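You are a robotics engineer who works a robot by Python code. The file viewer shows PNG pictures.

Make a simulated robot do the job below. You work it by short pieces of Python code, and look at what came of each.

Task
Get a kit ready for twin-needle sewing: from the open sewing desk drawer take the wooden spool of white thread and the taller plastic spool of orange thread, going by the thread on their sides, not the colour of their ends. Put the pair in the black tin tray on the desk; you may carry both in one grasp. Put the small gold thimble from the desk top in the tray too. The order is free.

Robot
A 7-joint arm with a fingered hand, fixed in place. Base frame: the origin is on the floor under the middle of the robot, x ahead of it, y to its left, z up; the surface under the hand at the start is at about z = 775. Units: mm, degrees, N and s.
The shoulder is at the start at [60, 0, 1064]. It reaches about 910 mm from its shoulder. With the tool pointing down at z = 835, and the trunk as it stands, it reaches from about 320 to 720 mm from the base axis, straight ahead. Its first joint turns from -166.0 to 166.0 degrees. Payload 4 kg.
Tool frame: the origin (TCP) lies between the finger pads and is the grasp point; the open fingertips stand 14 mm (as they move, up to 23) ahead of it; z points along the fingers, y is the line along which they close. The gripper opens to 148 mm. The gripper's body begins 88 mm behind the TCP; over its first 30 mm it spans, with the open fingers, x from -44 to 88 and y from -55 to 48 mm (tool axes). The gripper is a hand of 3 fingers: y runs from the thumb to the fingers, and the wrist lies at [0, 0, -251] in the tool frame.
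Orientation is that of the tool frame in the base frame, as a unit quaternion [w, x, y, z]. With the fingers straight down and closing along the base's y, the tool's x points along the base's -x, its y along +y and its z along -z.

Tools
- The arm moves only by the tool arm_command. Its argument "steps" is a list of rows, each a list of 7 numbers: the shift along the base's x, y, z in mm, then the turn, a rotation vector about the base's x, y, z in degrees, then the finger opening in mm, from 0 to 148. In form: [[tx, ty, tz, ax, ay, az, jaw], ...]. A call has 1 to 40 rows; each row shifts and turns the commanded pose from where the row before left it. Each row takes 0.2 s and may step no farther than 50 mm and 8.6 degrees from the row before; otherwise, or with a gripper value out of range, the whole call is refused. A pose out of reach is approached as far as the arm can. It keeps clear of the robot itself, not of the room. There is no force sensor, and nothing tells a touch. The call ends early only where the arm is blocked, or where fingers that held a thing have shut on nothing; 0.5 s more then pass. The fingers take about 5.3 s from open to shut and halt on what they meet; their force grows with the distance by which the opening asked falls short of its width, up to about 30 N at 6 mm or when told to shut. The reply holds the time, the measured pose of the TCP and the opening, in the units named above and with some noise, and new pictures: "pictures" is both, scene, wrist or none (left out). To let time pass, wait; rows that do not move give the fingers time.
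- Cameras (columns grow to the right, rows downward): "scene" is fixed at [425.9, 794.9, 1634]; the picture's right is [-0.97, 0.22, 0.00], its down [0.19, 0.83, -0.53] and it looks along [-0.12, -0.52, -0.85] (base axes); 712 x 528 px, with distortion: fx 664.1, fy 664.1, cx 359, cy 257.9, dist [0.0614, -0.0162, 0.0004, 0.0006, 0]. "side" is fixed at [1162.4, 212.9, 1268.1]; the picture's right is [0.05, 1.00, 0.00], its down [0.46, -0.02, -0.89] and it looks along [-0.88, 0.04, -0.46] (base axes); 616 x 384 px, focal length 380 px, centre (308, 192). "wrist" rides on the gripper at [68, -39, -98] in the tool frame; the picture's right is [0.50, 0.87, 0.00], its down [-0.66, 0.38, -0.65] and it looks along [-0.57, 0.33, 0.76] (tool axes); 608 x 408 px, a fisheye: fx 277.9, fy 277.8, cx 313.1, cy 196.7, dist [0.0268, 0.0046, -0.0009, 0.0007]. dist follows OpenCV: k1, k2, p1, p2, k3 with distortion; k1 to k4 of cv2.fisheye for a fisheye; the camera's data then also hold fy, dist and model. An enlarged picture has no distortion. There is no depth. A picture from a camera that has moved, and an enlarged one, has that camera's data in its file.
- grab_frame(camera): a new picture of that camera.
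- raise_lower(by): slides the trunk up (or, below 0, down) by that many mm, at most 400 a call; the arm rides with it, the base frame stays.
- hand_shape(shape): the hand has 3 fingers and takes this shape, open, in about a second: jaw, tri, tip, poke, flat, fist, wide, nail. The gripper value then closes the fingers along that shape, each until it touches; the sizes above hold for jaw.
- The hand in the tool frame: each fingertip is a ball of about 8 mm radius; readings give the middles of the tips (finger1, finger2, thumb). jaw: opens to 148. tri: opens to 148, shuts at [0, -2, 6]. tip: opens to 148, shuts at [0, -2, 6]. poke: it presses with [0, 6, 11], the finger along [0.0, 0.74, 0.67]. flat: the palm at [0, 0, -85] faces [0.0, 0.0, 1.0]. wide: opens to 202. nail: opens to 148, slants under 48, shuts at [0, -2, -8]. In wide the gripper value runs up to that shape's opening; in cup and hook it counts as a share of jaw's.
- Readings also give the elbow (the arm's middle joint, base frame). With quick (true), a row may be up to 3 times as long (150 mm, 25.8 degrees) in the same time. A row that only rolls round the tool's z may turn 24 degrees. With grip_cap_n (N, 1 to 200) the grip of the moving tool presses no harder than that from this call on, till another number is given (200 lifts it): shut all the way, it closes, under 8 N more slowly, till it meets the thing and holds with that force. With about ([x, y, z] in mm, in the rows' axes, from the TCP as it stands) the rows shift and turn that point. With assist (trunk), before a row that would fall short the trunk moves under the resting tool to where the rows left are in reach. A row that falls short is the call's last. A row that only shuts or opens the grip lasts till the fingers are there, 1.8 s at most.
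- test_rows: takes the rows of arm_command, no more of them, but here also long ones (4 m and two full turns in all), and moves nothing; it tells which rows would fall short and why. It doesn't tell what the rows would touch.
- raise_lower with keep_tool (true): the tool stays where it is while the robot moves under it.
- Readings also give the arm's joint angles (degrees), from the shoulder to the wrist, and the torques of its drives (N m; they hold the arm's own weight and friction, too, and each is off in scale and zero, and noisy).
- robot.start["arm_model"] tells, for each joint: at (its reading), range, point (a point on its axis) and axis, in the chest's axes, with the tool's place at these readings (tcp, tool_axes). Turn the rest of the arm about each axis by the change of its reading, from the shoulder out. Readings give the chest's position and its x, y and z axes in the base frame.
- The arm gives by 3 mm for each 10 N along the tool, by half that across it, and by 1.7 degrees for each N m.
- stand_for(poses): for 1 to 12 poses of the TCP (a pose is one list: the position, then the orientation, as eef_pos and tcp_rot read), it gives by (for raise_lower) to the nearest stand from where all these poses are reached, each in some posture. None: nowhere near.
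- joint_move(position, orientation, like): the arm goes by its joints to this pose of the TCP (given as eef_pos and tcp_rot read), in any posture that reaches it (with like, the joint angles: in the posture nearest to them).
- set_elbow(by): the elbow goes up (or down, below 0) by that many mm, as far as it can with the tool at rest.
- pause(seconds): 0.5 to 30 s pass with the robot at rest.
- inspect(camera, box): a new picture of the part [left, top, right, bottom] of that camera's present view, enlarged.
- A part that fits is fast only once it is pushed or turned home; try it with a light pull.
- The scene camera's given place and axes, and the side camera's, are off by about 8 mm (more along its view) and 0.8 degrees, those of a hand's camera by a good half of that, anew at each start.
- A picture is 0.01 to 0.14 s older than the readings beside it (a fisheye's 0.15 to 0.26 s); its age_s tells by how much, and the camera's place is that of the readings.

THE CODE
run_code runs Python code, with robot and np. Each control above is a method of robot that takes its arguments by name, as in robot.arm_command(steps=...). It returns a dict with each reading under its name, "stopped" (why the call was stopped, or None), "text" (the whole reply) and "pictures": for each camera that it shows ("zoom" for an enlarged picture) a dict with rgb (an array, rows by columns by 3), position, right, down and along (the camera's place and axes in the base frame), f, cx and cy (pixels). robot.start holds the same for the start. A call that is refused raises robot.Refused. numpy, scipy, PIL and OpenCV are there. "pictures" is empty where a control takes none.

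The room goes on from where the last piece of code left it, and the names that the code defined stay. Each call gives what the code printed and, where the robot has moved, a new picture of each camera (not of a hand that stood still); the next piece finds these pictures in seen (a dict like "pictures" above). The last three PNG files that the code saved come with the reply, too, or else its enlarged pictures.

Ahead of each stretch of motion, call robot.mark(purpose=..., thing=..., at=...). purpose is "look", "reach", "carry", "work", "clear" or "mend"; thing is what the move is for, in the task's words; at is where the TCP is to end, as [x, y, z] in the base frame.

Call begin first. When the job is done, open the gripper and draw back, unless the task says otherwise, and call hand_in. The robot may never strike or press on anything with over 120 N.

Request:
begin()

```text
The code runs in /workdir/runs/start0.
clock: 0.0
eef_pos: [230.1, 353.8, 1144.1]
tcp_rot: [0.0, -0.002, 1.0, 0.0]
finger_gap: 147.7
shape: jaw
fingertips: [[71.2, 41.1, 5.3], [-71.5, 40.7, 6.5], [-0.7, -82.4, 6.4]]
joint angles: [-62.5, 5.2, 2.0, 91.4, -0.2, 83.5, -25.5]
joint torques: [0.1, -11.85, 0.0, -8.12, -0.1, 0.08, -0.06]
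elbow: [90.2, 58.0, 1392.7]
trunk travel left (down, up): [-499.0, 91.0]
chest position: [-0.6, -0.4, 1063.1]
chest axes: [[1.0, 0.0, 0.0], [0.0, 1.0, -0.0001], [0.0, 0.0001, 1.0]]
at 0 s; pictures: scene, wrist, side
```

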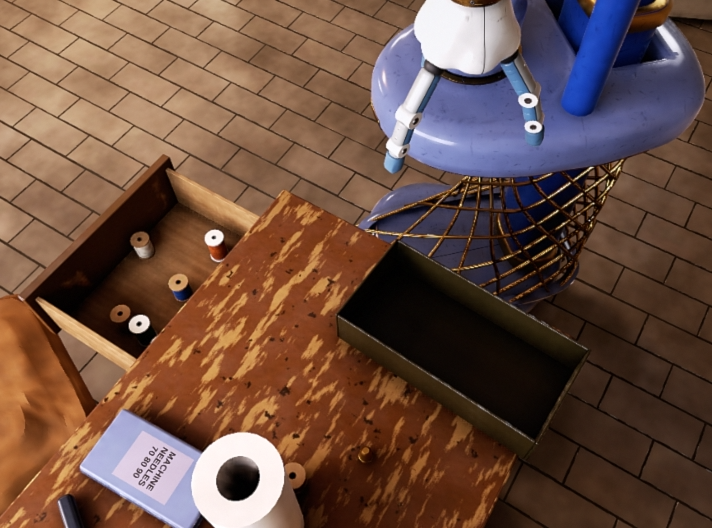

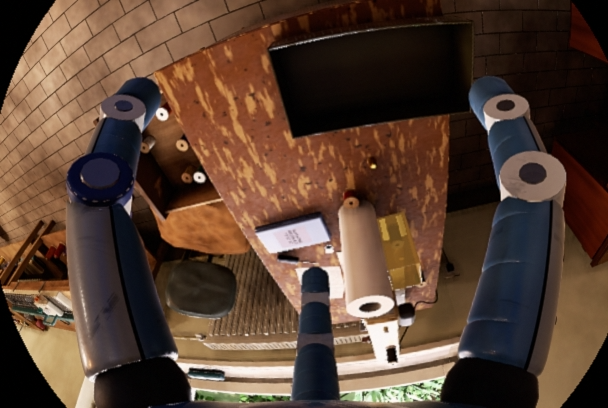

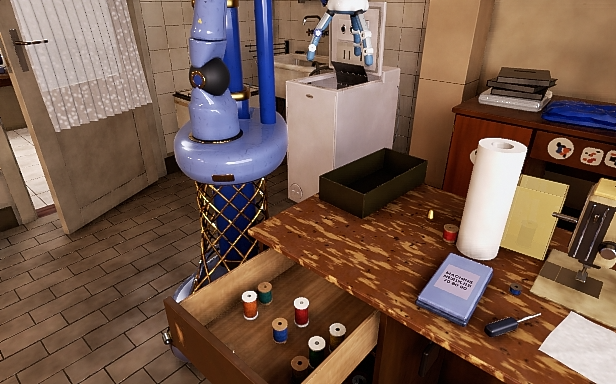

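```python
print(robot.start.keys())
print(robot.start['arm_model'])
for k,v in robot.start['pictures'].items():
    print(k,{a:b for a,b in v.items() if a!='rgb'})
r1=robot.inspect(camera='side',box=[220,265,370,384])
r2=robot.inspect(camera='scene',box=[90,210,260,360])
r3=robot.inspect(camera='wrist',box=[120,90,240,210])
for r in (r1,r2,r3):
    print(r['text']); print({a:(b if a!='rgb' else b.shape) for a,b in r['pictures']['zoom'].items()})
```

```text
dict_keys(['stopped', 'text', 'clock', 'eef_pos', 'tcp_rot', 'finger_gap', 'shape', 'fingertips', 'joint angles', 'joint torques', 'elbow', 'trunk travel left (down, up)', 'chest position', 'chest axes', 'pictures', 'arm_model'])
{'at': [-62.51, 5.18, 2.02, 91.37, -0.19, 83.46, -25.46], 'range': [[-164.0, 164.0], [-84.0, 118.0], [-147.0, 147.0], [2.0, 147.0], [-164.0, 164.0], [-115.0, 115.0], [-172.0, 172.0]], 'point': [[60.0, -0.1, -161.7], [60.0, -0.2, 0.2], [64.2, 7.9, 100.8], [89.7, 59.6, 332.1], [135.8, 156.1, 356.6], [229.7, 353.4, 331.6], [229.7, 353.4, 261.6]], 'axis': [[0.0, 0.0001, -1.0], [-0.8871, 0.4616, 0.0001], [0.0417, 0.08, 0.9959], [-0.9027, 0.4302, 0.0033], [0.4271, 0.897, -0.1139], [-0.9029, 0.4299, 0.0], [0.0, 0.0, -1.0]], 'slides': [False, False, False, False, False, False, False], 'tcp': [229.7, 353.4, 80.9], 'tool_axes': [[-1.0, 0.0, 0.0], [0.0, 1.0, 0.0], [0.0, 0.0, -1.0]]}
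scene {'position': array([ 425.9,  794.9, 1634. ]), 'right': array([-0.9747,  0.2234,  0.    ]), 'down': array([ 0.1892,  0.8257, -0.5314]), 'along': array([-0.1187, -0.518 , -0.8471]), 'f': 664.1, 'cx': 359.0, 'cy': 257.9, 'fy': 664.1, 'dist': array([ 0.0614, -0.0162,  0.0004,  0.0006,  0.    ]), 'model': 'radial', 'age_s': 0.082}
wrist {'position': array([ 162.4,  314.7, 1241.6]), 'right': array([-0.5014,  0.8652,  0.    ]), 'down': array([0.6545, 0.3793, 0.654 ]), 'along': array([ 0.5659,  0.3279, -0.7564]), 'f': 277.9, 'cx': 313.1, 'cy': 196.7, 'fy': 277.8, 'dist': array([ 0.0268,  0.0046, -0.0009,  0.0007]), 'model': 'fisheye', 'age_s': 0.229}
side {'position': array([1162.4,  212.9, 1268.1]), 'right': array([0.0495, 0.9988, 0.    ]), 'down': array([ 0.4644, -0.023 , -0.8853]), 'along': array([-0.8843,  0.0438, -0.4649]), 'f': 380.5, 'cx': 308.0, 'cy': 192.0, 'age_s': 0.045}
3.23 times; it has an f, cx and cy of its own
{'position': array([1162.4,  212.9, 1268.1]), 'right': array([0.0495, 0.9988, 0.    ]), 'down': array([ 0.4644, -0.023 , -0.8853]), 'along': array([-0.8843,  0.0438, -0.4649]), 'f': 1228.0, 'cx': 349.9, 'cy': -235.6, 'age_s': 0.045, 'rgb': (384, 616, 3)}
3.51 times; it has an f, cx and cy of its own
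{'position': array([ 425.9,  794.9, 1634. ]), 'right': array([-0.9747,  0.2234,  0.    ]), 'down': array([ 0.1892,  0.8257, -0.5314]), 'along': array([-0.1187, -0.518 , -0.8471]), 'f': 2334.0, 'cx': 997.9, 'cy': 168.0, 'age_s': 0.082, 'rgb': (526, 712, 3)}
3.66 times; it has an f, cx and cy of its own
{'position': array([ 162.4,  314.7, 1241.6]), 'right': array([-0.5014,  0.8652,  0.    ]), 'down': array([0.6545, 0.3793, 0.654 ]), 'along': array([ 0.5659,  0.3279, -0.7564]), 'f': 1018.5, 'cx': 881.7, 'cy': 518.8, 'age_s': 0.229, 'rgb': (608, 608, 3)}
at 0 s; pictures: 002_zoom.png, 003_zoom.png, 004_zoom.png
```

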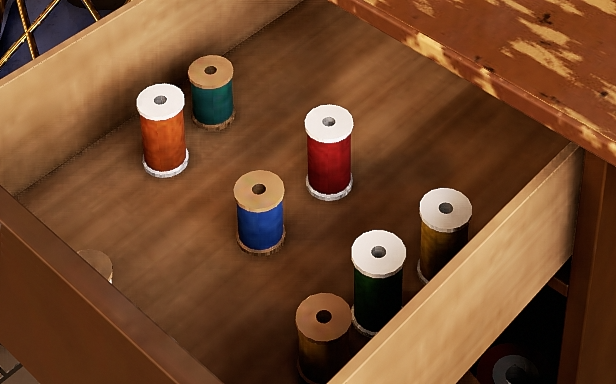

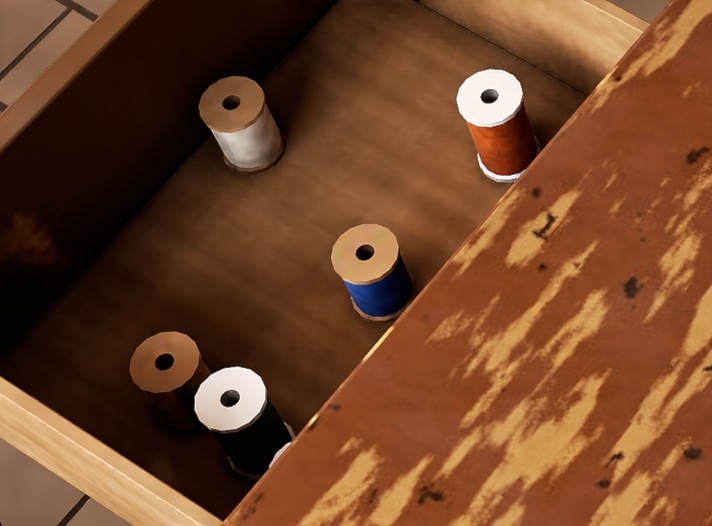

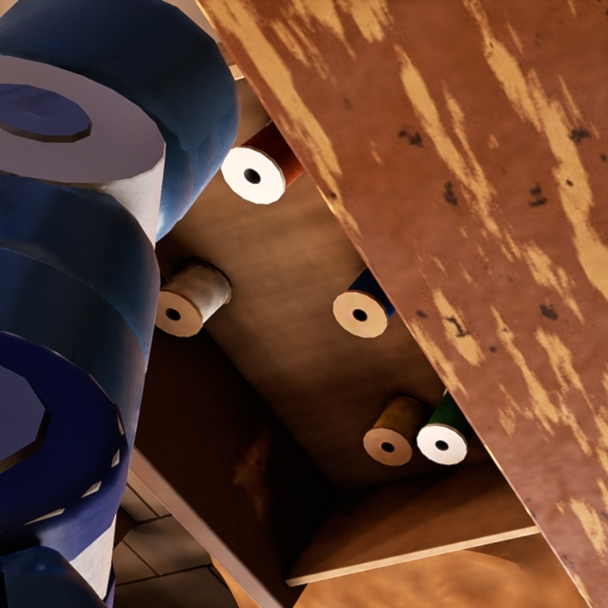

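```python
import cv2
from PIL import Image
from scipy.spatial.transform import Rotation as Rot
def ray(c,u,v):
    fx=c['f']; fy=c.get('fy',fx)
    K=np.array([[fx,0,c['cx']],[0,fy,c['cy']],[0,0,1.]])
    p=np.array([[[u,v]]],float)
    if c.get('model')=='fisheye':
        x,y=cv2.fisheye.undistortPoints(p,K,np.array(c['dist'],float))[0,0]
    elif 'dist' in c and c['dist'] is not None:
        x,y=cv2.undistortPoints(p,K,np.array(c['dist'],float))[0,0]
    else:
        x,y=(u-c['cx'])/fx,(v-c['cy'])/fy
    d=x*np.array(c['right'])+y*np.array(c['down'])+np.array(c['along'])
    return np.array(c['position'],float),d/np.linalg.norm(d)
def proj(c,P):
    P=np.atleast_2d(np.array(P,float))-c['position']
    Q=np.stack([P@c['right'],P@c['down'],P@c['along']],1)
    fx=c['f']; fy=c.get('fy',fx)
    K=np.array([[fx,0,c['cx']],[0,fy,c['cy']],[0,0,1.]])
    if c.get('model')=='fisheye':
        return cv2.fisheye.projectPoints(Q[None],np.zeros(3),np.zeros(3),K,np.array(c['dist'],float))[0].reshape(-1,2)
    return cv2.projectPoints(Q,np.zeros(3),np.zeros(3),K,np.array(c.get('dist',np.zeros(5)),float))[0].reshape(-1,2)
def onz(c,u,v,z):
    o,d=ray(c,u,v); return o+d*(z-o[2])/d[2]
def tri(*obs):
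    A=np.zeros((3,3));b=np.zeros(3);rs=[]
    for c,u,v in obs:
        o,d=ray(c,u,v);M=np.eye(3)-np.outer(d,d);A+=M;b+=M@o;rs.append((o,M))
    p=np.linalg.solve(A,b)
    return p.round(1),[round(float(np.linalg.norm(M@(p-o))),1) for o,M in rs]
S0=robot.start['pictures']
zs,zc,zw=[r['pictures']['zoom'] for r in (r1,r2,r3)]
print('orange',tri((zs,160,100),(zc,489,96),(zw,252,176)))
print('blue',tri((zs,259,189),(zc,365,252),(zw,359,315)))
print('green',tri((zs,378,251),(zc,229,398),(zw,442,445)))
print('brown',tri((zs,323,316),(zc,164,361),(zw,387,446)))
print('white',tri((zc,231,102),(zw,174,314)))
print('white',tri((zs,88,271),(zc,231,102),(zw,174,314)))
a=robot.inspect(camera='side',box=[283,315,363,384])['pictures']['zoom']
im=(255*(a['rgb']/255.)**0.55).astype(np.uint8); Image.fromarray(im).save('a.png')
b=robot.inspect(camera='scene',box=[320,415,410,495])['pictures']['zoom']; Image.fromarray(b['rgb']).save('b.png')
c=robot.inspect(camera='side',box=[400,190,480,250])['pictures']['zoom']; Image.fromarray(c['rgb']).save('c.png')
```

```text
orange (array([531. , 120.3, 686.7]), [4.0, 4.8, 5.7])
blue (array([599.8, 187.6, 674.7]), [4.5, 5.2, 6.2])
green (array([662.9, 258.9, 688.6]), [5.4, 4.6, 6.9])
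brown (array([694.7, 225.5, 675.5]), [5.1, 4.9, 6.6])
white (array([648.5,  97.6, 690.2]), [0.0, 0.0])
white (array([657.3,  87.9, 675.2]), [3.6, 5.5, 5.6])
at 0 s; pictures: a.png, b.png, c.png
```

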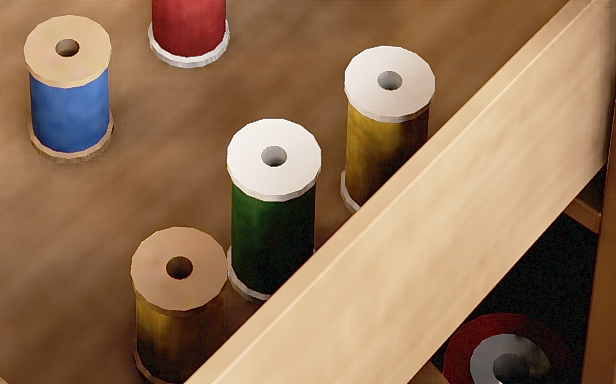

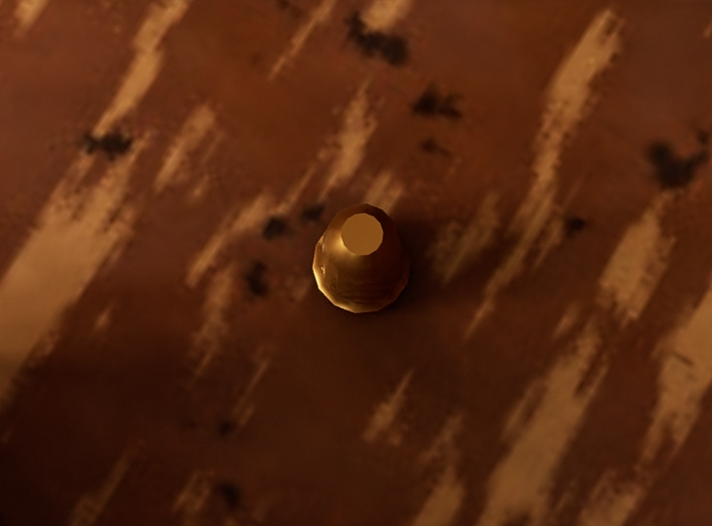

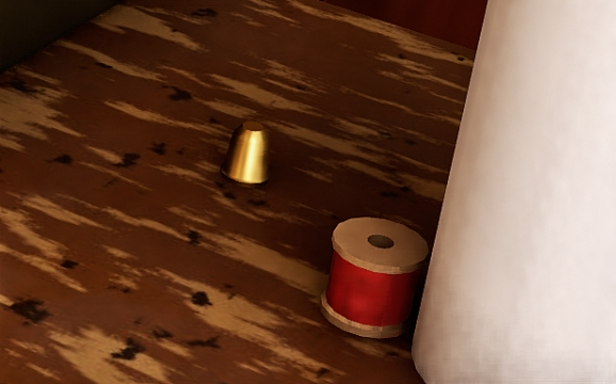

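```python
zb_,zc_=b,c
def zoom(cam,box,name=None,g=1.0):
    z=robot.inspect(camera=cam,box=box)['pictures']['zoom']
    if name: Image.fromarray((255*(z['rgb']/255.)**g).astype(np.uint8)).save(name)
    return z
d_side=zoom('side',[150,230,396,384],'a.png',0.7)
d_scene=zoom('scene',[0,140,320,380],'b.png',0.7)
t_w=zoom('wrist',[320,120,420,220],'c.png',0.7)
```

```text
at 0 s; pictures: a.png, b.png, c.png
```

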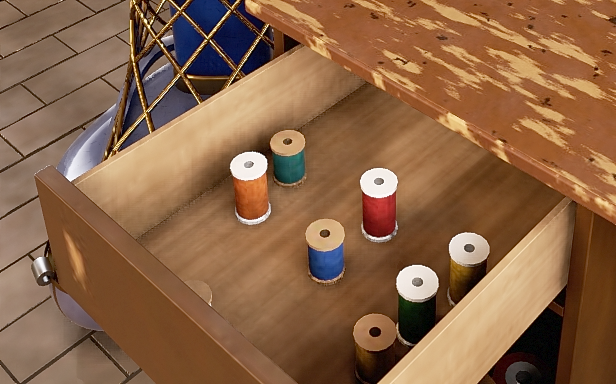

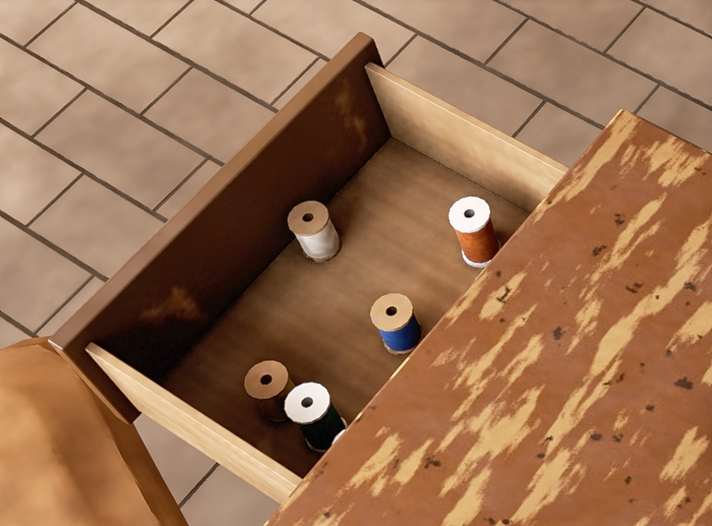

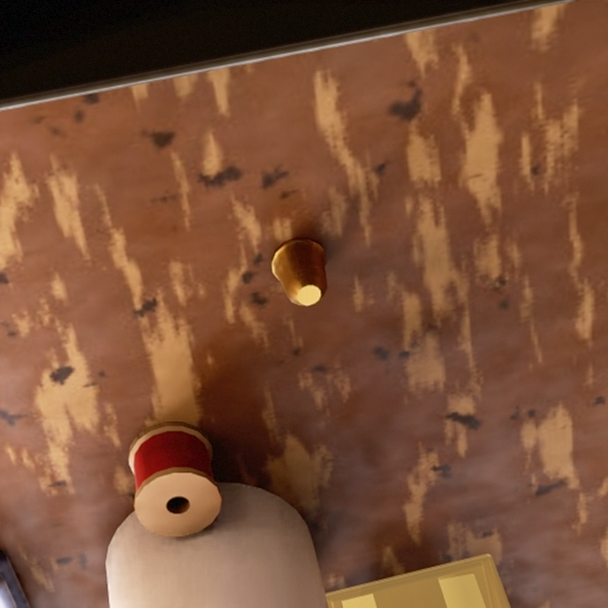

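```python
y_side=zoom('side',[300,135,444,225],'a.png',0.6)
y_scene=zoom('scene',[310,230,620,470],'b.png',0.6)
y_w=zoom('wrist',[255,0,490,160],'c.png',0.6)
```

```text
at 0 s; pictures: a.png, b.png, c.png
```

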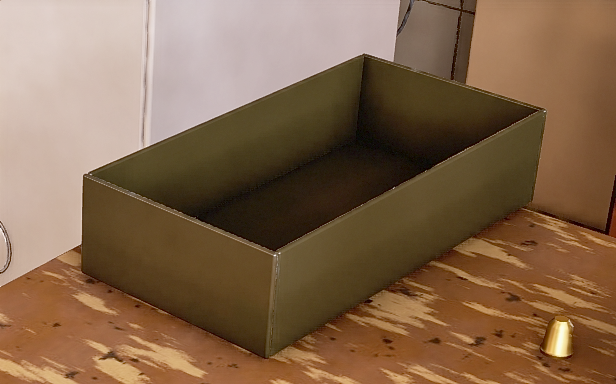

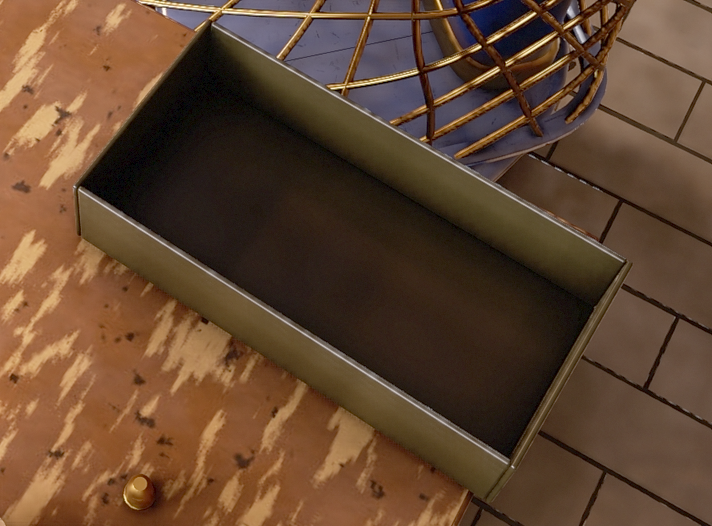

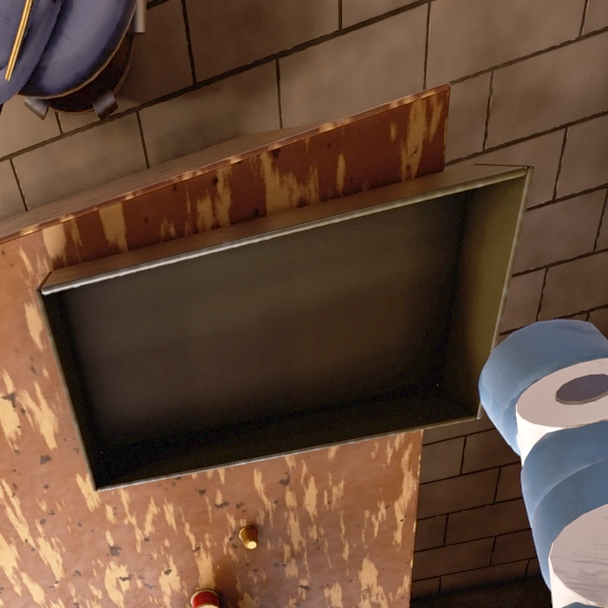

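```python
from scipy.optimize import least_squares
obs={
'orange':[('side',zs,160.5,100),('scene',zc,489.5,96),('wrist',zw,252,176)],
'blue':[('side',zs,259,189),('scene',zc,365,252),('wrist',zw,359.5,315)],
'green':[('side',zs,378.5,251.5),('scene',zc,229.5,398),('wrist',zw,442,445)],
'brown':[('side',zs,323.5,316.5),('scene',zc,164,361),('wrist',zw,387,446.5)],
'white':[('scene',zc,231.5,102.5),('wrist',zw,174,314)],
'thimble':[('side',zc_,253,126),('scene',zb_,362,233.5),('wrist',t_w,309.5,294.5)],
'redtop':[('side',zc_,380,241.5),('wrist',t_w,177.5,505)],
'trayA':[('side',y_side,84,175),('scene',y_scene,211,21),('wrist',y_w,39,290)],
'trayB':[('side',y_side,276,253),('scene',y_scene,75,187),('wrist',y_w,96,490)],
'trayC':[('side',y_side,545,110),('scene',y_scene,513,467)],
'trayD':[('side',y_side,364,54),('scene',y_scene,631,262),('wrist',y_w,532,167)],
'drawer_in':[('side',d_side,74,181),('scene',d_scene,368,64)],
'blk1':[('scene',zb_,106,143),('wrist',t_w,220,178)],
}
obs.pop('blk1')
def corr(c,name,X):
    c=dict(c); x=X[name]
    B=np.stack([c['right'],c['down'],c['along']],1)
    c['position']=np.array(c['position'])+B@x[:3]
    B2=B@Rot.from_rotvec(np.radians(x[3:])).as_matrix()
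    c['right'],c['down'],c['along']=B2.T
    return c
def BA(obs,extra=None):
    names=list(obs); P0=np.array([tri(*[o[1:] for o in obs[n]])[0] for n in names])
    cams=['side','scene','wrist']
    sig={'side':[4.6,4.6,8,.46,.46,.46],'scene':[4.6,4.6,8,.46,.46,.46],'wrist':[2.7,2.7,4,.28,.28,.28]}
    def f(x):
        X={c:x[6*i:6*i+6] for i,c in enumerate(cams)};P=x[18:].reshape(-1,3);r=[]
        for c in cams:r+=list(X[c]/sig[c])
        for n,p in zip(names,P):
            for cn,c,u,v in obs[n]:
                o,d=ray(corr(c,cn,X),u,v);q=(p-o);L=np.linalg.norm(q)
                r+=list((q/L-d)/np.hypot(0.0008,(0.5 if cn=='wrist' else 0.2)/L))
        if extra: r+=extra(dict(zip(names,P)))
        return np.array(r)
    s=least_squares(f,np.r_[np.zeros(18),P0.ravel()])
    X={c:s.x[6*i:6*i+6] for i,c in enumerate(cams)}
    return X,dict(zip(names,s.x[18:].reshape(-1,3))),s.cost
def extra(P):
    z=np.mean([P['tray'+k][2] for k in 'ABCD'])
    return [(P['tray'+k][2]-z)/.7 for k in 'ABCD']+[(P['orange'][2]-P['green'][2])/.5,(P['blue'][2]-P['brown'][2])/.5,(P['blue'][2]-P['white'][2])/.5]
X,P,cost=BA(obs,extra)
np.set_printoptions(precision=2,suppress=True)
print(X,cost)
for n in P:print(n,P[n])
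C=lambda c,n:corr(c,n,X)
print('tray bottom B',tri((C(y_side,'side'),268,358),(C(y_scene,'scene'),79,235)))
print('desk corner',onz(C(d_scene,'scene'),622,109,775),onz(C(S0['side'],'side'),249,229,775), onz(C(d_scene,'scene'),268,523,775))
zt=P['drawer_in'][2]
for n,(u,v) in dict(sideL1=(368,64),sideL2=(565,172),sideR1=(90,346),sideR2=(297,482)).items(): print(n,onz(C(d_scene,'scene'),u,v,zt))
print('front top', tri((C(d_side,'side'),35,174),(C(d_scene,'scene'),360,32)),tri((C(d_side,'side'),52,165),(C(d_scene,'scene'),373,39)))
for n,(u,v,z) in dict(teal=(210,70,P['blue'][2]),red=(329,121,P['orange'][2]),yel=(446,207,P['orange'][2])).items(): print(n,onz(C(zs,'side'),u,v,z))
```

```text
{'side': array([ 3.  , -2.77, -3.84,  0.12,  0.18, -0.02]), 'scene': array([ 2.31, -2.02, -4.83, -0.22, -0.21,  0.02]), 'wrist': array([-1.22, -1.03,  3.51,  0.4 , -0.21,  0.14])} 6.179154781717636
orange [529.26 122.08 687.75]
blue [598.51 188.84 674.72]
green [662.02 259.94 687.76]
brown [694.03 226.46 674.68]
white [655.67  88.48 674.73]
thimble [365.29 565.14 797.05]
redtop [460.72 576.4  805.29]
trayA [255.06 294.98 843.58]
trayB [365.49 393.75 843.87]
trayC [168.09 614.45 843.81]
trayD [ 57.16 515.83 843.84]
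drawer_in [587.75  -7.97 731.17]
tray bottom B (array([365.8, 394.2, 775.6]), [0.1, 0.1])
desk corner [398.1  115.95 775.  ] [396.87 116.19 775.  ] [668.25 389.29 775.  ]
sideL1 [587.62  -8.95 731.17]
sideL2 [449.   131.38 731.17]
sideR1 [798.57 205.62 731.17]
sideR2 [660.56 343.42 731.17]
front top (array([589.6, -35.5, 741. ]), [0.4, 0.4]) (array([580. , -25.2, 741.1]), [0.0, 0.0])
teal [486.45 152.52 674.72]
red [554.67 234.82 687.75]
yel [630.86 303.23 687.75]
at 0 s; pictures: none, as the robot has not moved
```

```python
h_scene=zoom('scene',[360,0,590,180],'a.png',0.8)
h_side=zoom('side',[285,0,405,80],'b.png',0.8)
w_scene=zoom('scene',[105,215,185,275],'c.png',0.5)
print(onz(C(S0['side'],'side'),478,250,775), tri((C(S0['side'],'side'),502,145),(C(S0['scene'],'scene'),237,478),(C(S0['wrist'],'wrist'),370,306)))
```

```text
[505.82 623.55 775.  ] (array([ 499.8,  622.1, 1014.9]), [1.2, 1.0, 1.2])
at 0 s; pictures: a.png, b.png, c.png
```

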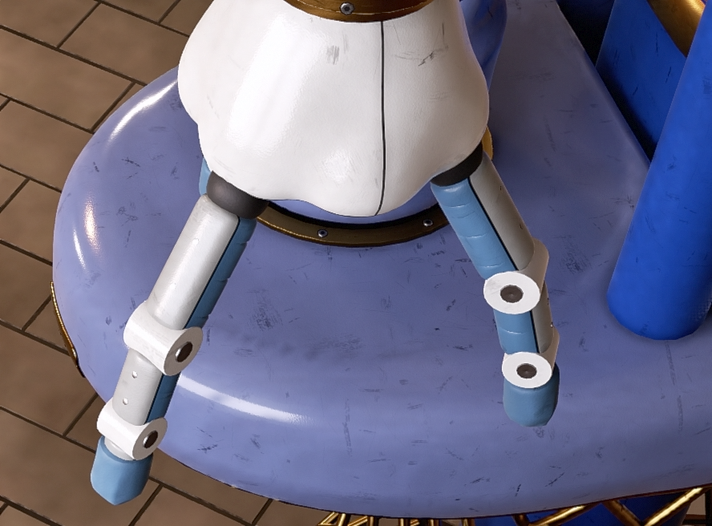

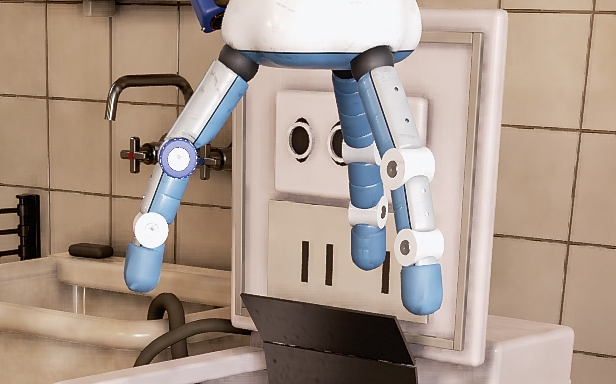

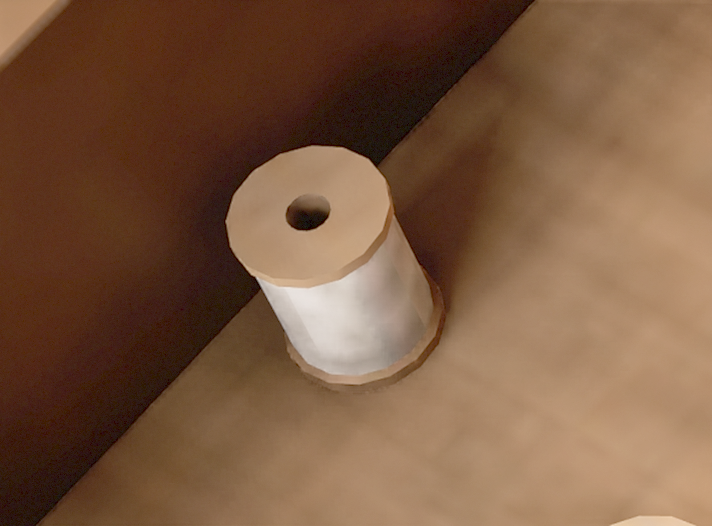

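```python
U=np.array([0.703,0.711,0]);U/=np.linalg.norm(U);W=np.array([U[1],-U[0],0]);Z=np.array([0,0,1.])
uw=lambda p:np.array([p@U,p@W,p[2]])
cw=C(w_scene,'scene')
top=onz(cw,308,212,674.7);print('top',top,uw(top))
print('dia',np.linalg.norm(onz(cw,226,222,674.7)-onz(cw,391,203,674.7)))
def circ(p,r,n=48): return np.array([[p[0]+r*np.cos(t),p[1]+r*np.sin(t),p[2]] for t in np.linspace(0,2*np.pi,n)])
def draw(c,curves,name,g=0.6):
    im=np.ascontiguousarray((255*(c['rgb']/255.)**g).astype(np.uint8))
    for cv_,col in curves:
        cv2.polylines(im,[(proj(c,cv_)*16).astype(np.int32)],False,col,1,cv2.LINE_AA,4)
    Image.fromarray(im).save(name)
for zf in (628,632,636):
    print(zf,uw(onz(cw,40,524,zf)),uw(onz(cw,530,5,zf)), uw(onz(cw,365,386,zf)))
draw(cw,[(circ(top,16),(0,255,0))]+[(circ([top[0],top[1],z],16),col) for z,col in((628,(255,0,0)),(632,(0,255,0)),(636,(0,0,255)))],'a.png')
o_side=zoom('side',[228,280,288,328]);co=C(o_side,'side');t=P['orange']
draw(co,[(circ(t,16),(0,255,0))]+[(circ([t[0],t[1],z],16),col) for z,col in((628,(255,0,0)),(632,(0,255,0)),(636,(0,0,255)))],'b.png')
t=P['thimble']
draw(C(zc_,'side'),[(circ(t,4),(0,255,0)),(circ([t[0],t[1],775.5],9),(0,255,0))],'c.png')
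# hand
hs=C(h_side,'side');hc=C(h_scene,'scene')
tcp=np.array(robot.start['eef_pos'])
def onx(c,u,v,x):
    o,d=ray(c,u,v); return o+d*(x-o[0])/d[0]
for n,(u,v) in dict(base=(240,62),pip=(178,157),dip=(150,230),tip=(141,275),end=(139,292)).items():
    print(n,onx(hs,u,v,tcp[0])-tcp)
print('f tip',tri((hs,422,296),(hc,119,479))[0]-tcp,tri((hs,368,253),(hc,530,400))[0]-tcp)
for n,p in dict(fin=[580,-25.2,741],fout=[589.6,-35.5,741],sl=P['drawer_in']).items(): print(n,uw(np.array(p)))
cd=C(d_scene,'scene')
print([uw(onz(cd,u,v,741)) for u,v in [(373,39),(61,347),(49,340),(200,210)]])
```

```text
top [655.9  88.1 674.7] [523.81 404.46 674.7 ]
dia 32.25871533778382
628 [592.66 431.64 628.  ] [442.52 432.01 628.  ] [533.43 397.93 628.  ]
632 [593.74 428.91 632.  ] [444.18 429.28 632.  ] [534.74 395.33 632.  ]
636 [594.81 426.18 636.  ] [445.85 426.55 636.  ] [536.05 392.74 636.  ]
base [  0.   -38.07  89.3 ]
pip [  0.   -66.43  48.46]
dip [  0.   -79.54  15.87]
tip [  0.   -83.8   -4.79]
end [  0.   -84.74 -12.71]
f tip [69.6 41.4 -5.2] [-74.1  40.2  -4.9]
fin [389.88 430.15 741.  ]
fout [389.3  444.22 741.  ]
sl [407.58 423.55 731.17]
[array([389.84, 430.25, 741.  ]), array([720.65, 432.62, 741.  ]), array([721.13, 443.99, 741.  ]), array([584.33, 431.5 , 741.  ])]
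at 0 s; pictures: a.png, b.png, c.png
```

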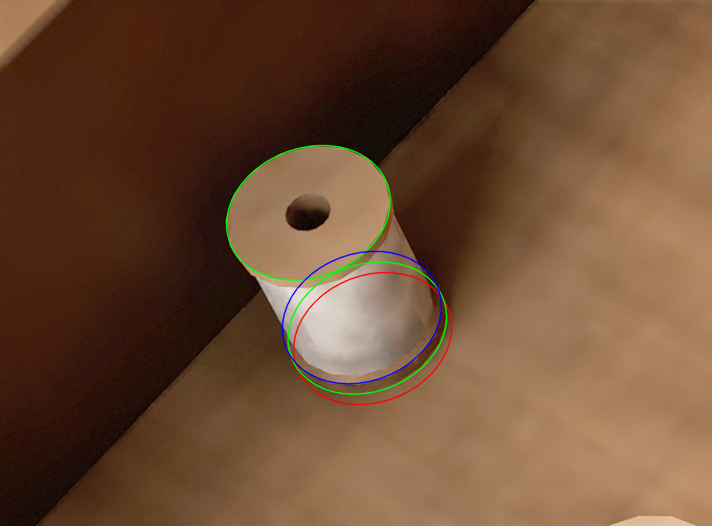

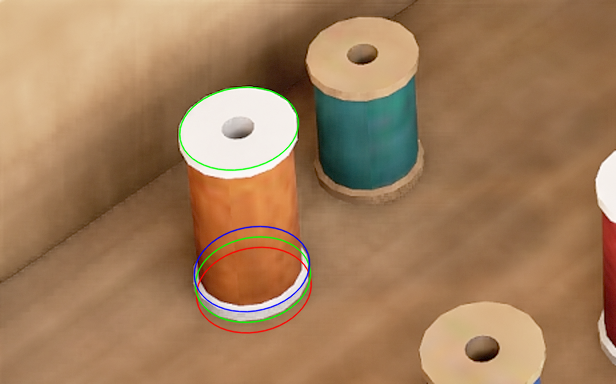

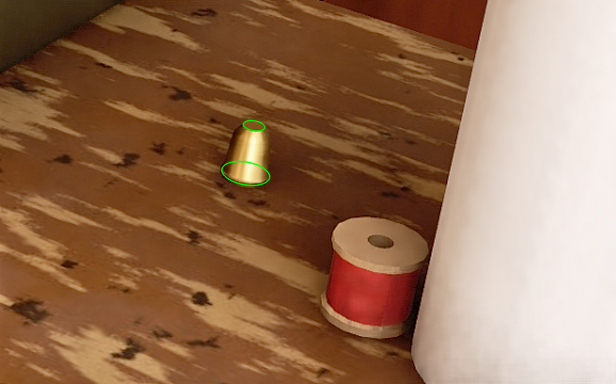

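```python
from scipy.spatial.transform import Slerp
from scipy.ndimage import gaussian_filter1d
R0=Rot.from_matrix(np.array([[-1,0,0],[0,1,0],[0,0,-1.]]))
def ori(yaw,lean=0,toward=None):
    R=Rot.from_euler('z',yaw,degrees=True)*R0
    if lean:
        ax=np.cross(Z,toward);ax/=np.linalg.norm(ax)
        R=Rot.from_rotvec(np.radians(lean)*ax)*R
    return R
q_of=lambda R:[float(v) for v in np.roll(R.as_quat(),1)]
R_of=lambda q:Rot.from_quat(np.roll(q,-1))
cur=dict(p=np.array(robot.start['eef_pos'],float),R=R_of(robot.start['tcp_rot']),g=148.)
def plan(wps,vmax=40,wmax=7,acc=12,blend=15,vend=None,start=None):
    """wps: list of (pos,R,gap); rounded corners, eased speed"""
    s0=start or cur
    pts=[(s0['p'],s0['R'],s0['g'])]+[(np.array(p,float),R,g) for p,R,g in wps]
    D=[];Rb=pts[0][1]
    for (p0,Ra,g0),(p1,R1,g1) in zip(pts,pts[1:]):
        L=max(np.linalg.norm(p1-p0),np.degrees((R1*Ra.inv()).magnitude())*vmax/wmax,1)
        ts=np.linspace(0,1,int(L)+2)[:-1];sl=Slerp([0,1],Rot.concatenate([Ra,R1]))
        D+=[np.r_[p0+(p1-p0)*t,(sl(t)*Rb.inv()).as_rotvec(),g1] for t in ts]
    D.append(np.r_[pts[-1][0],(pts[-1][1]*Rb.inv()).as_rotvec(),pts[-1][2]]);D=np.array(D)
    if blend and len(wps)>1:
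        n=len(D);E=np.r_[2*D[0]-D[:0:-1],D,2*D[-1]-D[-2::-1]]
        D[:,:6]=gaussian_filter1d(E,blend,axis=0)[n-1:2*n-1,:6]
    L=len(D)-1
    for N in range(1,200):
        k=np.arange(N);v=np.minimum(np.minimum((k+.7)*acc,(N-k-.3)*(vend or acc)),vmax)
        if v.sum()>=L:break
    s=np.r_[0,np.cumsum(v)]*L/v.sum()
    Q=np.stack([np.interp(s,np.arange(L+1),D[:,i]) for i in range(7)],1)
    rows=[]
    for a,b in zip(Q,Q[1:]):
        rv=np.degrees((Rot.from_rotvec(b[3:6])*Rot.from_rotvec(a[3:6]).inv()).as_rotvec())
        rows.append([round(float(x),3) for x in np.r_[b[:3]-a[:3],rv,b[6]]])
    return rows,[(q[:3],Rot.from_rotvec(q[3:6])*Rb,q[6]) for q in Q]
def show(r):
    print({k:r[k] for k in ('stopped','clock','eef_pos','tcp_rot','finger_gap','fingertips','joint angles','joint torques','elbow')})
def go(wps,pictures='none',cap=None,**kw):
    global last
    rows,Q=plan(wps,**kw)
    a=dict(steps=rows,pictures=pictures)
    if cap:a['grip_cap_n']=cap
    last=robot.arm_command(**a)
    cur.update(p=Q[-1][0],R=Q[-1][1],g=Q[-1][2]);show(last)
    print('err',np.array(last['eef_pos'])-cur['p'],np.degrees((R_of(last['tcp_rot'])*cur['R'].inv()).as_rotvec()))
    if last['stopped']:print(last['text'])
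    return last
th=P['thimble'].copy()
Rt=ori(0)
rows,Q=plan([([th[0]-10,th[1]-15,930],Rt,42),([th[0],th[1],792],Rt,42)])
print(len(rows),robot.test_rows(steps=rows)['text'])
Tc=np.mean([P['tray'+k] for k in 'ABCD'],0);T=P['trayC']-P['trayB']+P['trayD']-P['trayA'];T[2]=0;T/=np.linalg.norm(T)
print(Tc,T)
poses=[[th[0],th[1],792]+q_of(Rt),[*(Tc+65*T)[:2],795]+q_of(Rt),[656,88,662]+q_of(ori(-14.7,20,-W)),[529,122,678]+q_of(ori(15)),[*(Tc-65*T)[:2],820]+q_of(ori(15)),[*Tc[:2],805]+q_of(ori(-14.7,20,-W))]
print(robot.stand_for(poses=[[float(x) for x in p] for p in poses])['text'])
```

```text
15 every row is in reach
fingertips at the last pose, as now bent (base frame): [[294.0, 606.0, 786.0], [436.0, 606.0, 786.0], [365.0, 483.0, 786.0]]
[211.45 454.75 843.78] [-0.67  0.75  0.  ]
by: None
at 0 s; pictures: scene, wrist, side
```

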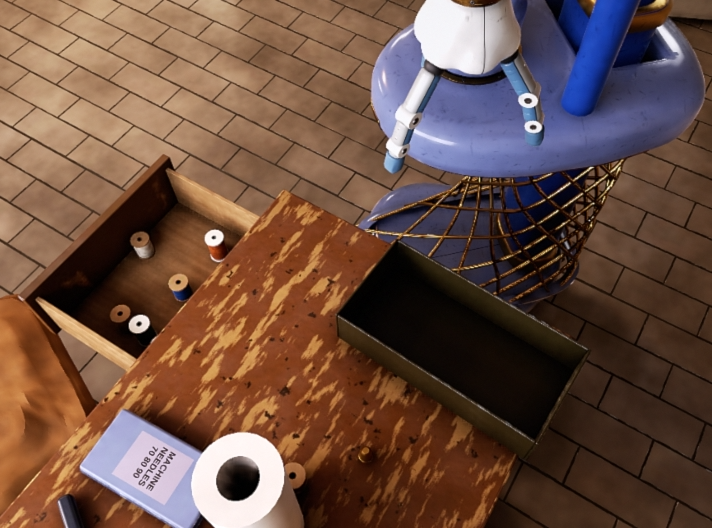

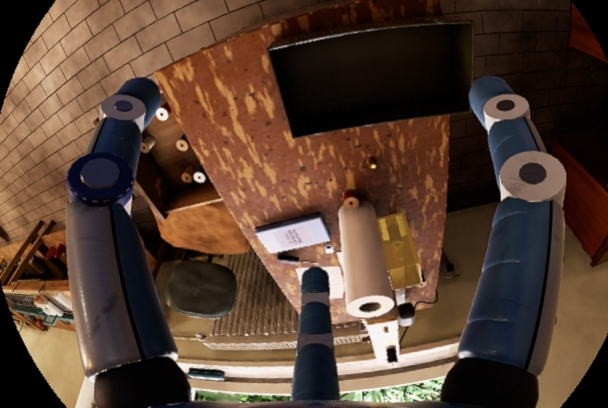

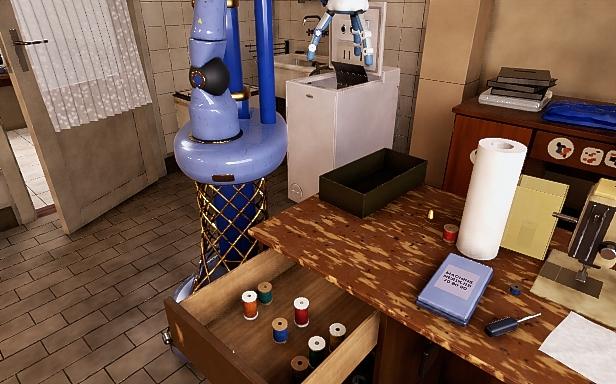

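```python
for p in poses:
    print(np.array(p),robot.stand_for(poses=[[float(x) for x in p]])['text'])
def longrows(wps):
    p,R=cur['p'],cur['R'];rows=[]
    for p1,R1 in wps:
        p1=np.array(p1,float)
        rows.append([float(x) for x in np.r_[p1-p,np.degrees((R1*R.inv()).as_rotvec()),cur['g']]]);p,R=p1,R1
    return rows
Rw=ori(-14.7,20,-W);Ro=ori(15)
tp=lambda s,z:np.r_[(Tc+s*T)[:2],z]
seq=[([th[0],th[1],900],Rt),([th[0],th[1],792],Rt),([th[0],th[1],890],Rt),(tp(65,890),Rt),(tp(65,795),Rt),(tp(65,890),Rt),([600,140,890],Rw),([656,88,662],Rw),([600,140,900],Rw),(tp(0,900),Rw),(tp(0,805),Rw),(tp(0,900),Rw),([529,122,890],Ro),([529,122,678],Ro),([529,122,910],Ro),(tp(-65,910),Ro),(tp(-65,820),Ro)]
print(robot.test_rows(steps=longrows(seq))['text'])
```

```text
[365.29 565.14 792.     0.     0.     1.     0.  ] by: None
[168.1  503.18 795.     0.     0.     1.     0.  ] by: 0.0
[656.    88.   662.     0.14   0.13   0.98  -0.11] by: -100.0
[529.   122.   678.     0.    -0.13   0.99   0.  ] by: 0.0
[254.81 406.32 820.     0.    -0.13   0.99   0.  ] by: 0.0
[211.45 454.75 805.     0.14   0.13   0.98  -0.11] by: 0.0
Traceback (most recent call last):
  File "code9", line 13, in <module>
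    print(robot.test_rows(steps=longrows(seq))['text'])
          ~~~~~~~~~~~~~~~^^^^^^^^^^^^^^^^^^^^^
Refused: row 17 goes too far
at 0 s; pictures: scene, wrist, side
```

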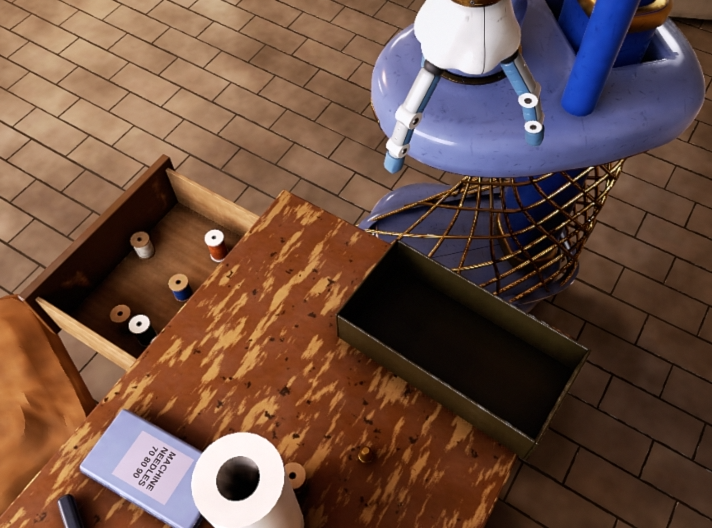

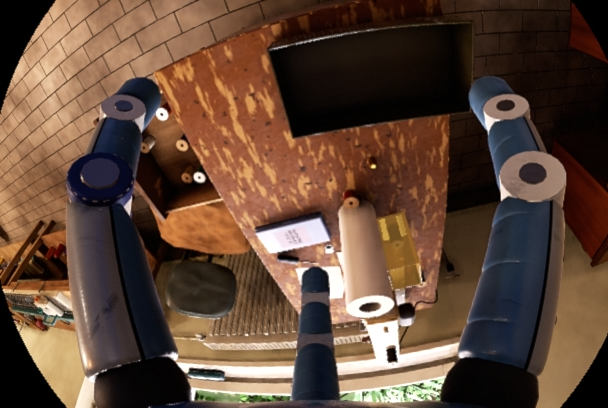

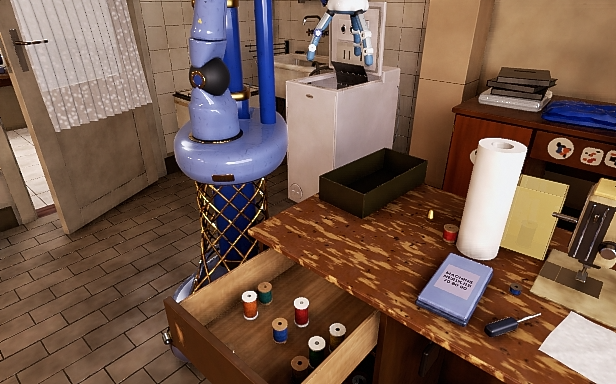

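```python
print(robot.test_rows(steps=longrows(seq[:15]))['text'])
rad=-np.r_[th[0]-60,th[1],0];rad/=np.linalg.norm(rad)
for l in (2,4,6,8):
    print(l,robot.stand_for(poses=[[float(th[0]),float(th[1]),792.]+q_of(ori(0,l,rad))])['text'])
for l,d in ((25,-W),(25,-W-0.3*U),(20,-W-0.4*U)):
    print(l,robot.stand_for(poses=[[656.,88.,662.]+q_of(ori(-14.7,l,d))])['text'])
```

```text
every row is in reach
fingertips at the last pose, as now bent (base frame): [[449.0, 143.0, 904.0], [587.0, 179.0, 904.0], [549.0, 42.0, 904.0]]
2 by: None
4 by: 0.0
6 by: 0.0
8 by: 0.0
25 by: -100.0
25 by: -100.0
20 by: -100.0
at 0 s; pictures: scene, wrist, side
```

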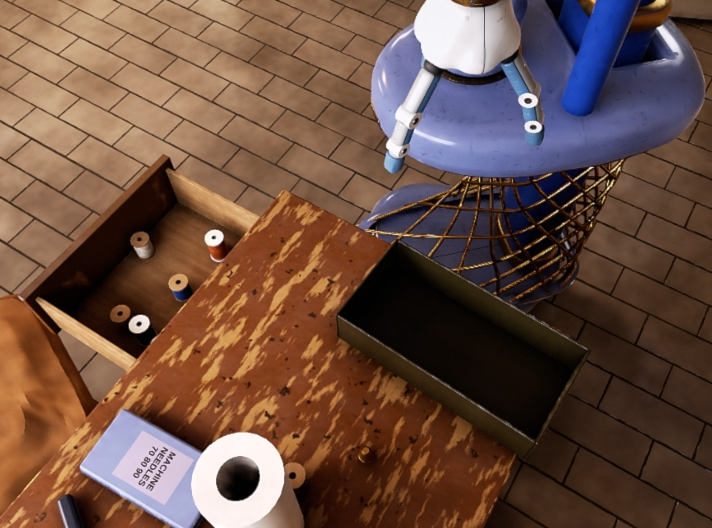

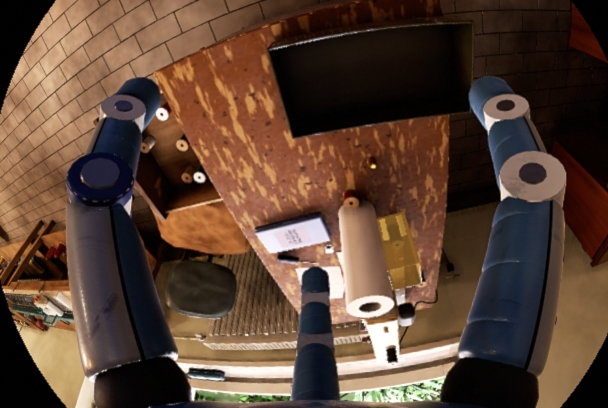

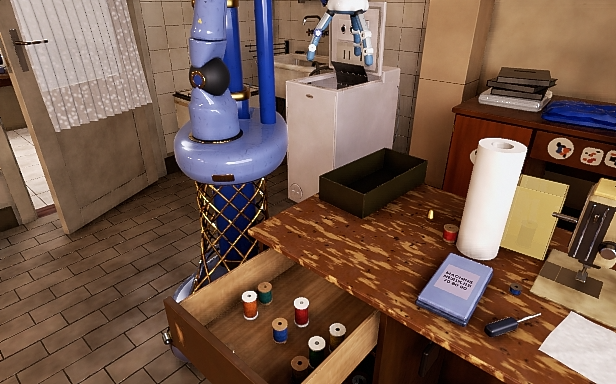

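```python
Rt=ori(0,4,rad);zt_=Rt.apply([0,0,1])
g_th=np.array([th[0],th[1],786.5])-6*zt_
robot.mark(purpose='reach',thing='small gold thimble',at=[float(x) for x in g_th])
go([(g_th-140*zt_,Rt,42),(g_th-45*zt_,Rt,42)],vmax=30,acc=9,vend=6,blend=30)
```

```text
{'stopped': None, 'clock': 4.1, 'eef_pos': [363.3, 562.8, 837.0], 'tcp_rot': [0.014, 0.001, 0.999, 0.031], 'finger_gap': 42.3, 'fingertips': [[25.3, 13.4, 5.7], [-24.2, 15.3, 6.4], [-0.4, -28.8, 6.2]], 'joint angles': [-60.3, 61.5, 2.9, 53.7, -2.8, 60.8, -27.1], 'joint torques': [0.33, -25.4, 0.37, -8.11, -0.08, -0.09, -0.1], 'elbow': [212.8, 273.6, 1194.6]}
err [-0.3   0.79 -0.38] [ 0.04  0.3  -0.1 ]
at 4 s; pictures: scene, wrist, side
```

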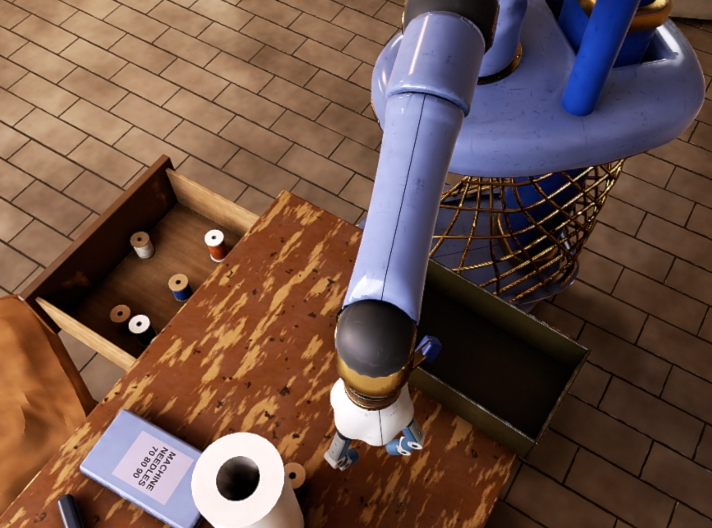

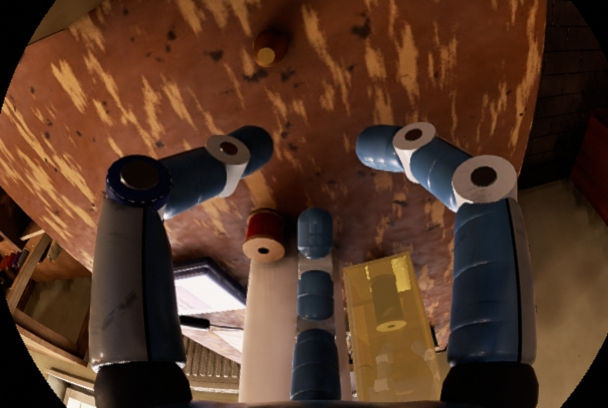

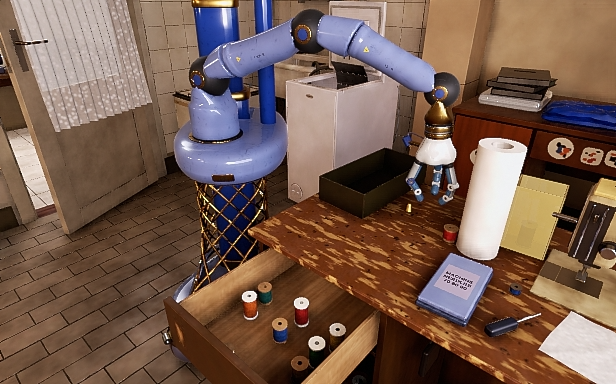

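```python
s2=zoom('side',[375,130,475,230],'a.png',0.6)
w2=zoom('wrist',[230,10,310,90],'b.png',0.6)
s3=zoom('side',[380,188,440,228],'c.png',0.7)
print(onz(C(seen['wrist'],'wrist'),265,57,797), onz(C(seen['side'],'side'),409,204,797))
print(onz(C(seen['wrist'],'wrist'),263,251,805.3),P['redtop'])
```

```text
[333.48 519.96 797.  ] [334.46 517.55 797.  ]
[459.31 573.46 805.3 ] [460.72 576.4  805.29]
at 4 s; pictures: a.png, b.png, c.png
```

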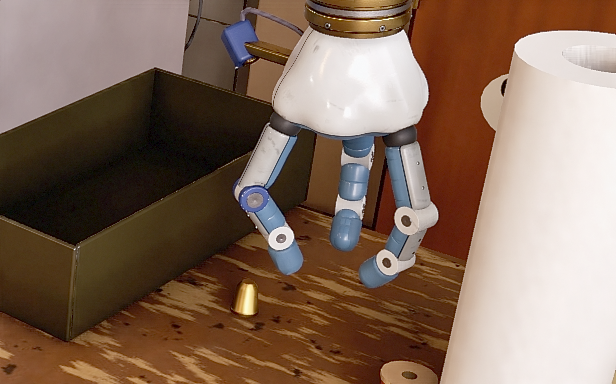

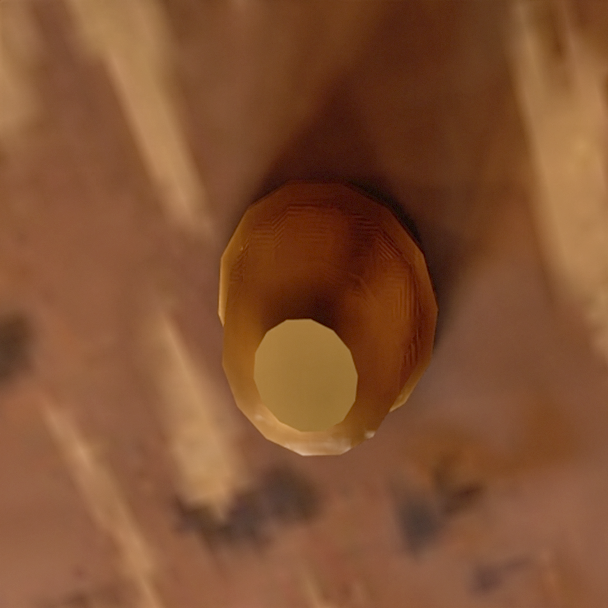

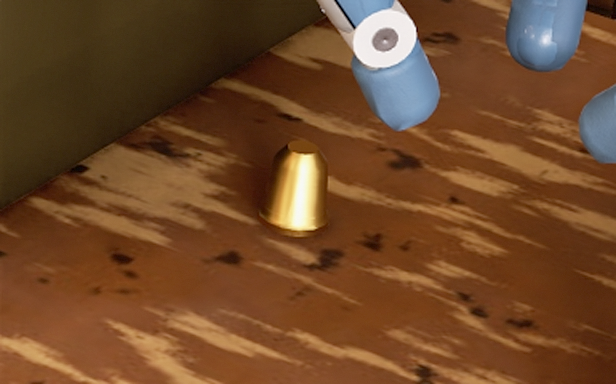

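```python
obs['th2']=[('side',s3,301,147),('wrist',w2,305.5,375)]
w3=zoom('wrist',[225,195,305,275],'b.png',0.6)
print(tri((C(s3,'side'),301,147),(C(w2,'wrist'),305.5,375)),tri((C(s3,'side'),301,147),(w2,305.5,375)))
print(onz(C(s3,'side'),301,147,797),onz(C(w2,'wrist'),305.5,375,797),onz(w2,305.5,375,797))
Rm=R_of(last['tcp_rot']);pm=np.array(last['eef_pos'])
def onplane(c,u,v,p0,n):
    o,d=ray(c,u,v);return o+d*((p0-o)@n)/(d@n)
for n,(u,v) in dict(base=(286,122),pip=(254,199),dip=(281,238),tip=(290,261)).items():
    print(n,Rm.inv().apply(onplane(C(s2,'side'),u,v,pm,Rm.apply([1,0,0]))-pm))
for u,v in [(238,68),(220,33),(250,22),(258,50)]:
    print('cam',Rm.inv().apply(onplane(C(s2,'side'),u,v,pm+Rm.apply([68,0,0]),Rm.apply([1,0,0]))-pm))
```

```text
(array([332.1, 519.5, 797.6]), [0.7, 0.7]) (array([331.8, 520. , 797.4]), [1.1, 1.1])
[330.95 519.24 797.  ] [332.54 520.19 797.  ] [332.27 521.06 797.  ]
base [  0.   -39.26 -90.3 ]
pip [  0.   -55.93 -40.23]
dip [  0.   -37.11 -11.55]
tip [  0.   -30.23   5.37]
cam [  68.    -49.87 -101.82]
cam [  68.    -62.74 -126.4 ]
cam [  68.    -43.79 -132.23]
cam [  68.    -37.53 -113.04]
at 4 s; pictures: b.png
```

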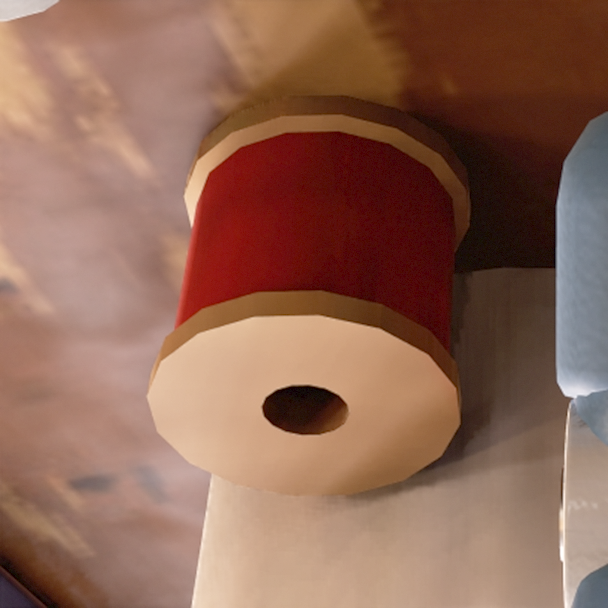

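```python
th=np.array([332.3,519.7,797.3]);Rt=ori(10)
g_th=np.array([th[0],th[1],793.])
robot.mark(purpose='reach',thing='small gold thimble',at=[float(x) for x in g_th])
go([(g_th+[0,0,32],Rt,42),(g_th,Rt,42)],vmax=20,acc=8,vend=4,blend=8)
s3=zoom('side',[380,180,440,228],'c.png',0.7)
```

```text
{'stopped': None, 'clock': 6.2, 'eef_pos': [331.6, 517.7, 793.1], 'tcp_rot': [0.001, -0.083, 0.997, 0.002], 'finger_gap': 42.3, 'fingertips': [[25.3, 13.4, 5.7], [-24.2, 15.3, 6.4], [-0.4, -28.8, 6.2]], 'joint angles': [-60.6, 58.2, 3.1, 69.0, -3.4, 52.7, -35.3], 'joint torques': [0.12, -23.46, 0.44, -7.48, -0.08, -0.05, -0.03], 'elbow': [208.0, 266.5, 1211.0]}
err [-0.7 -2.   0.1] [ 0.24 -0.09 -0.48]
at 6 s; pictures: scene, wrist, side, c.png
```

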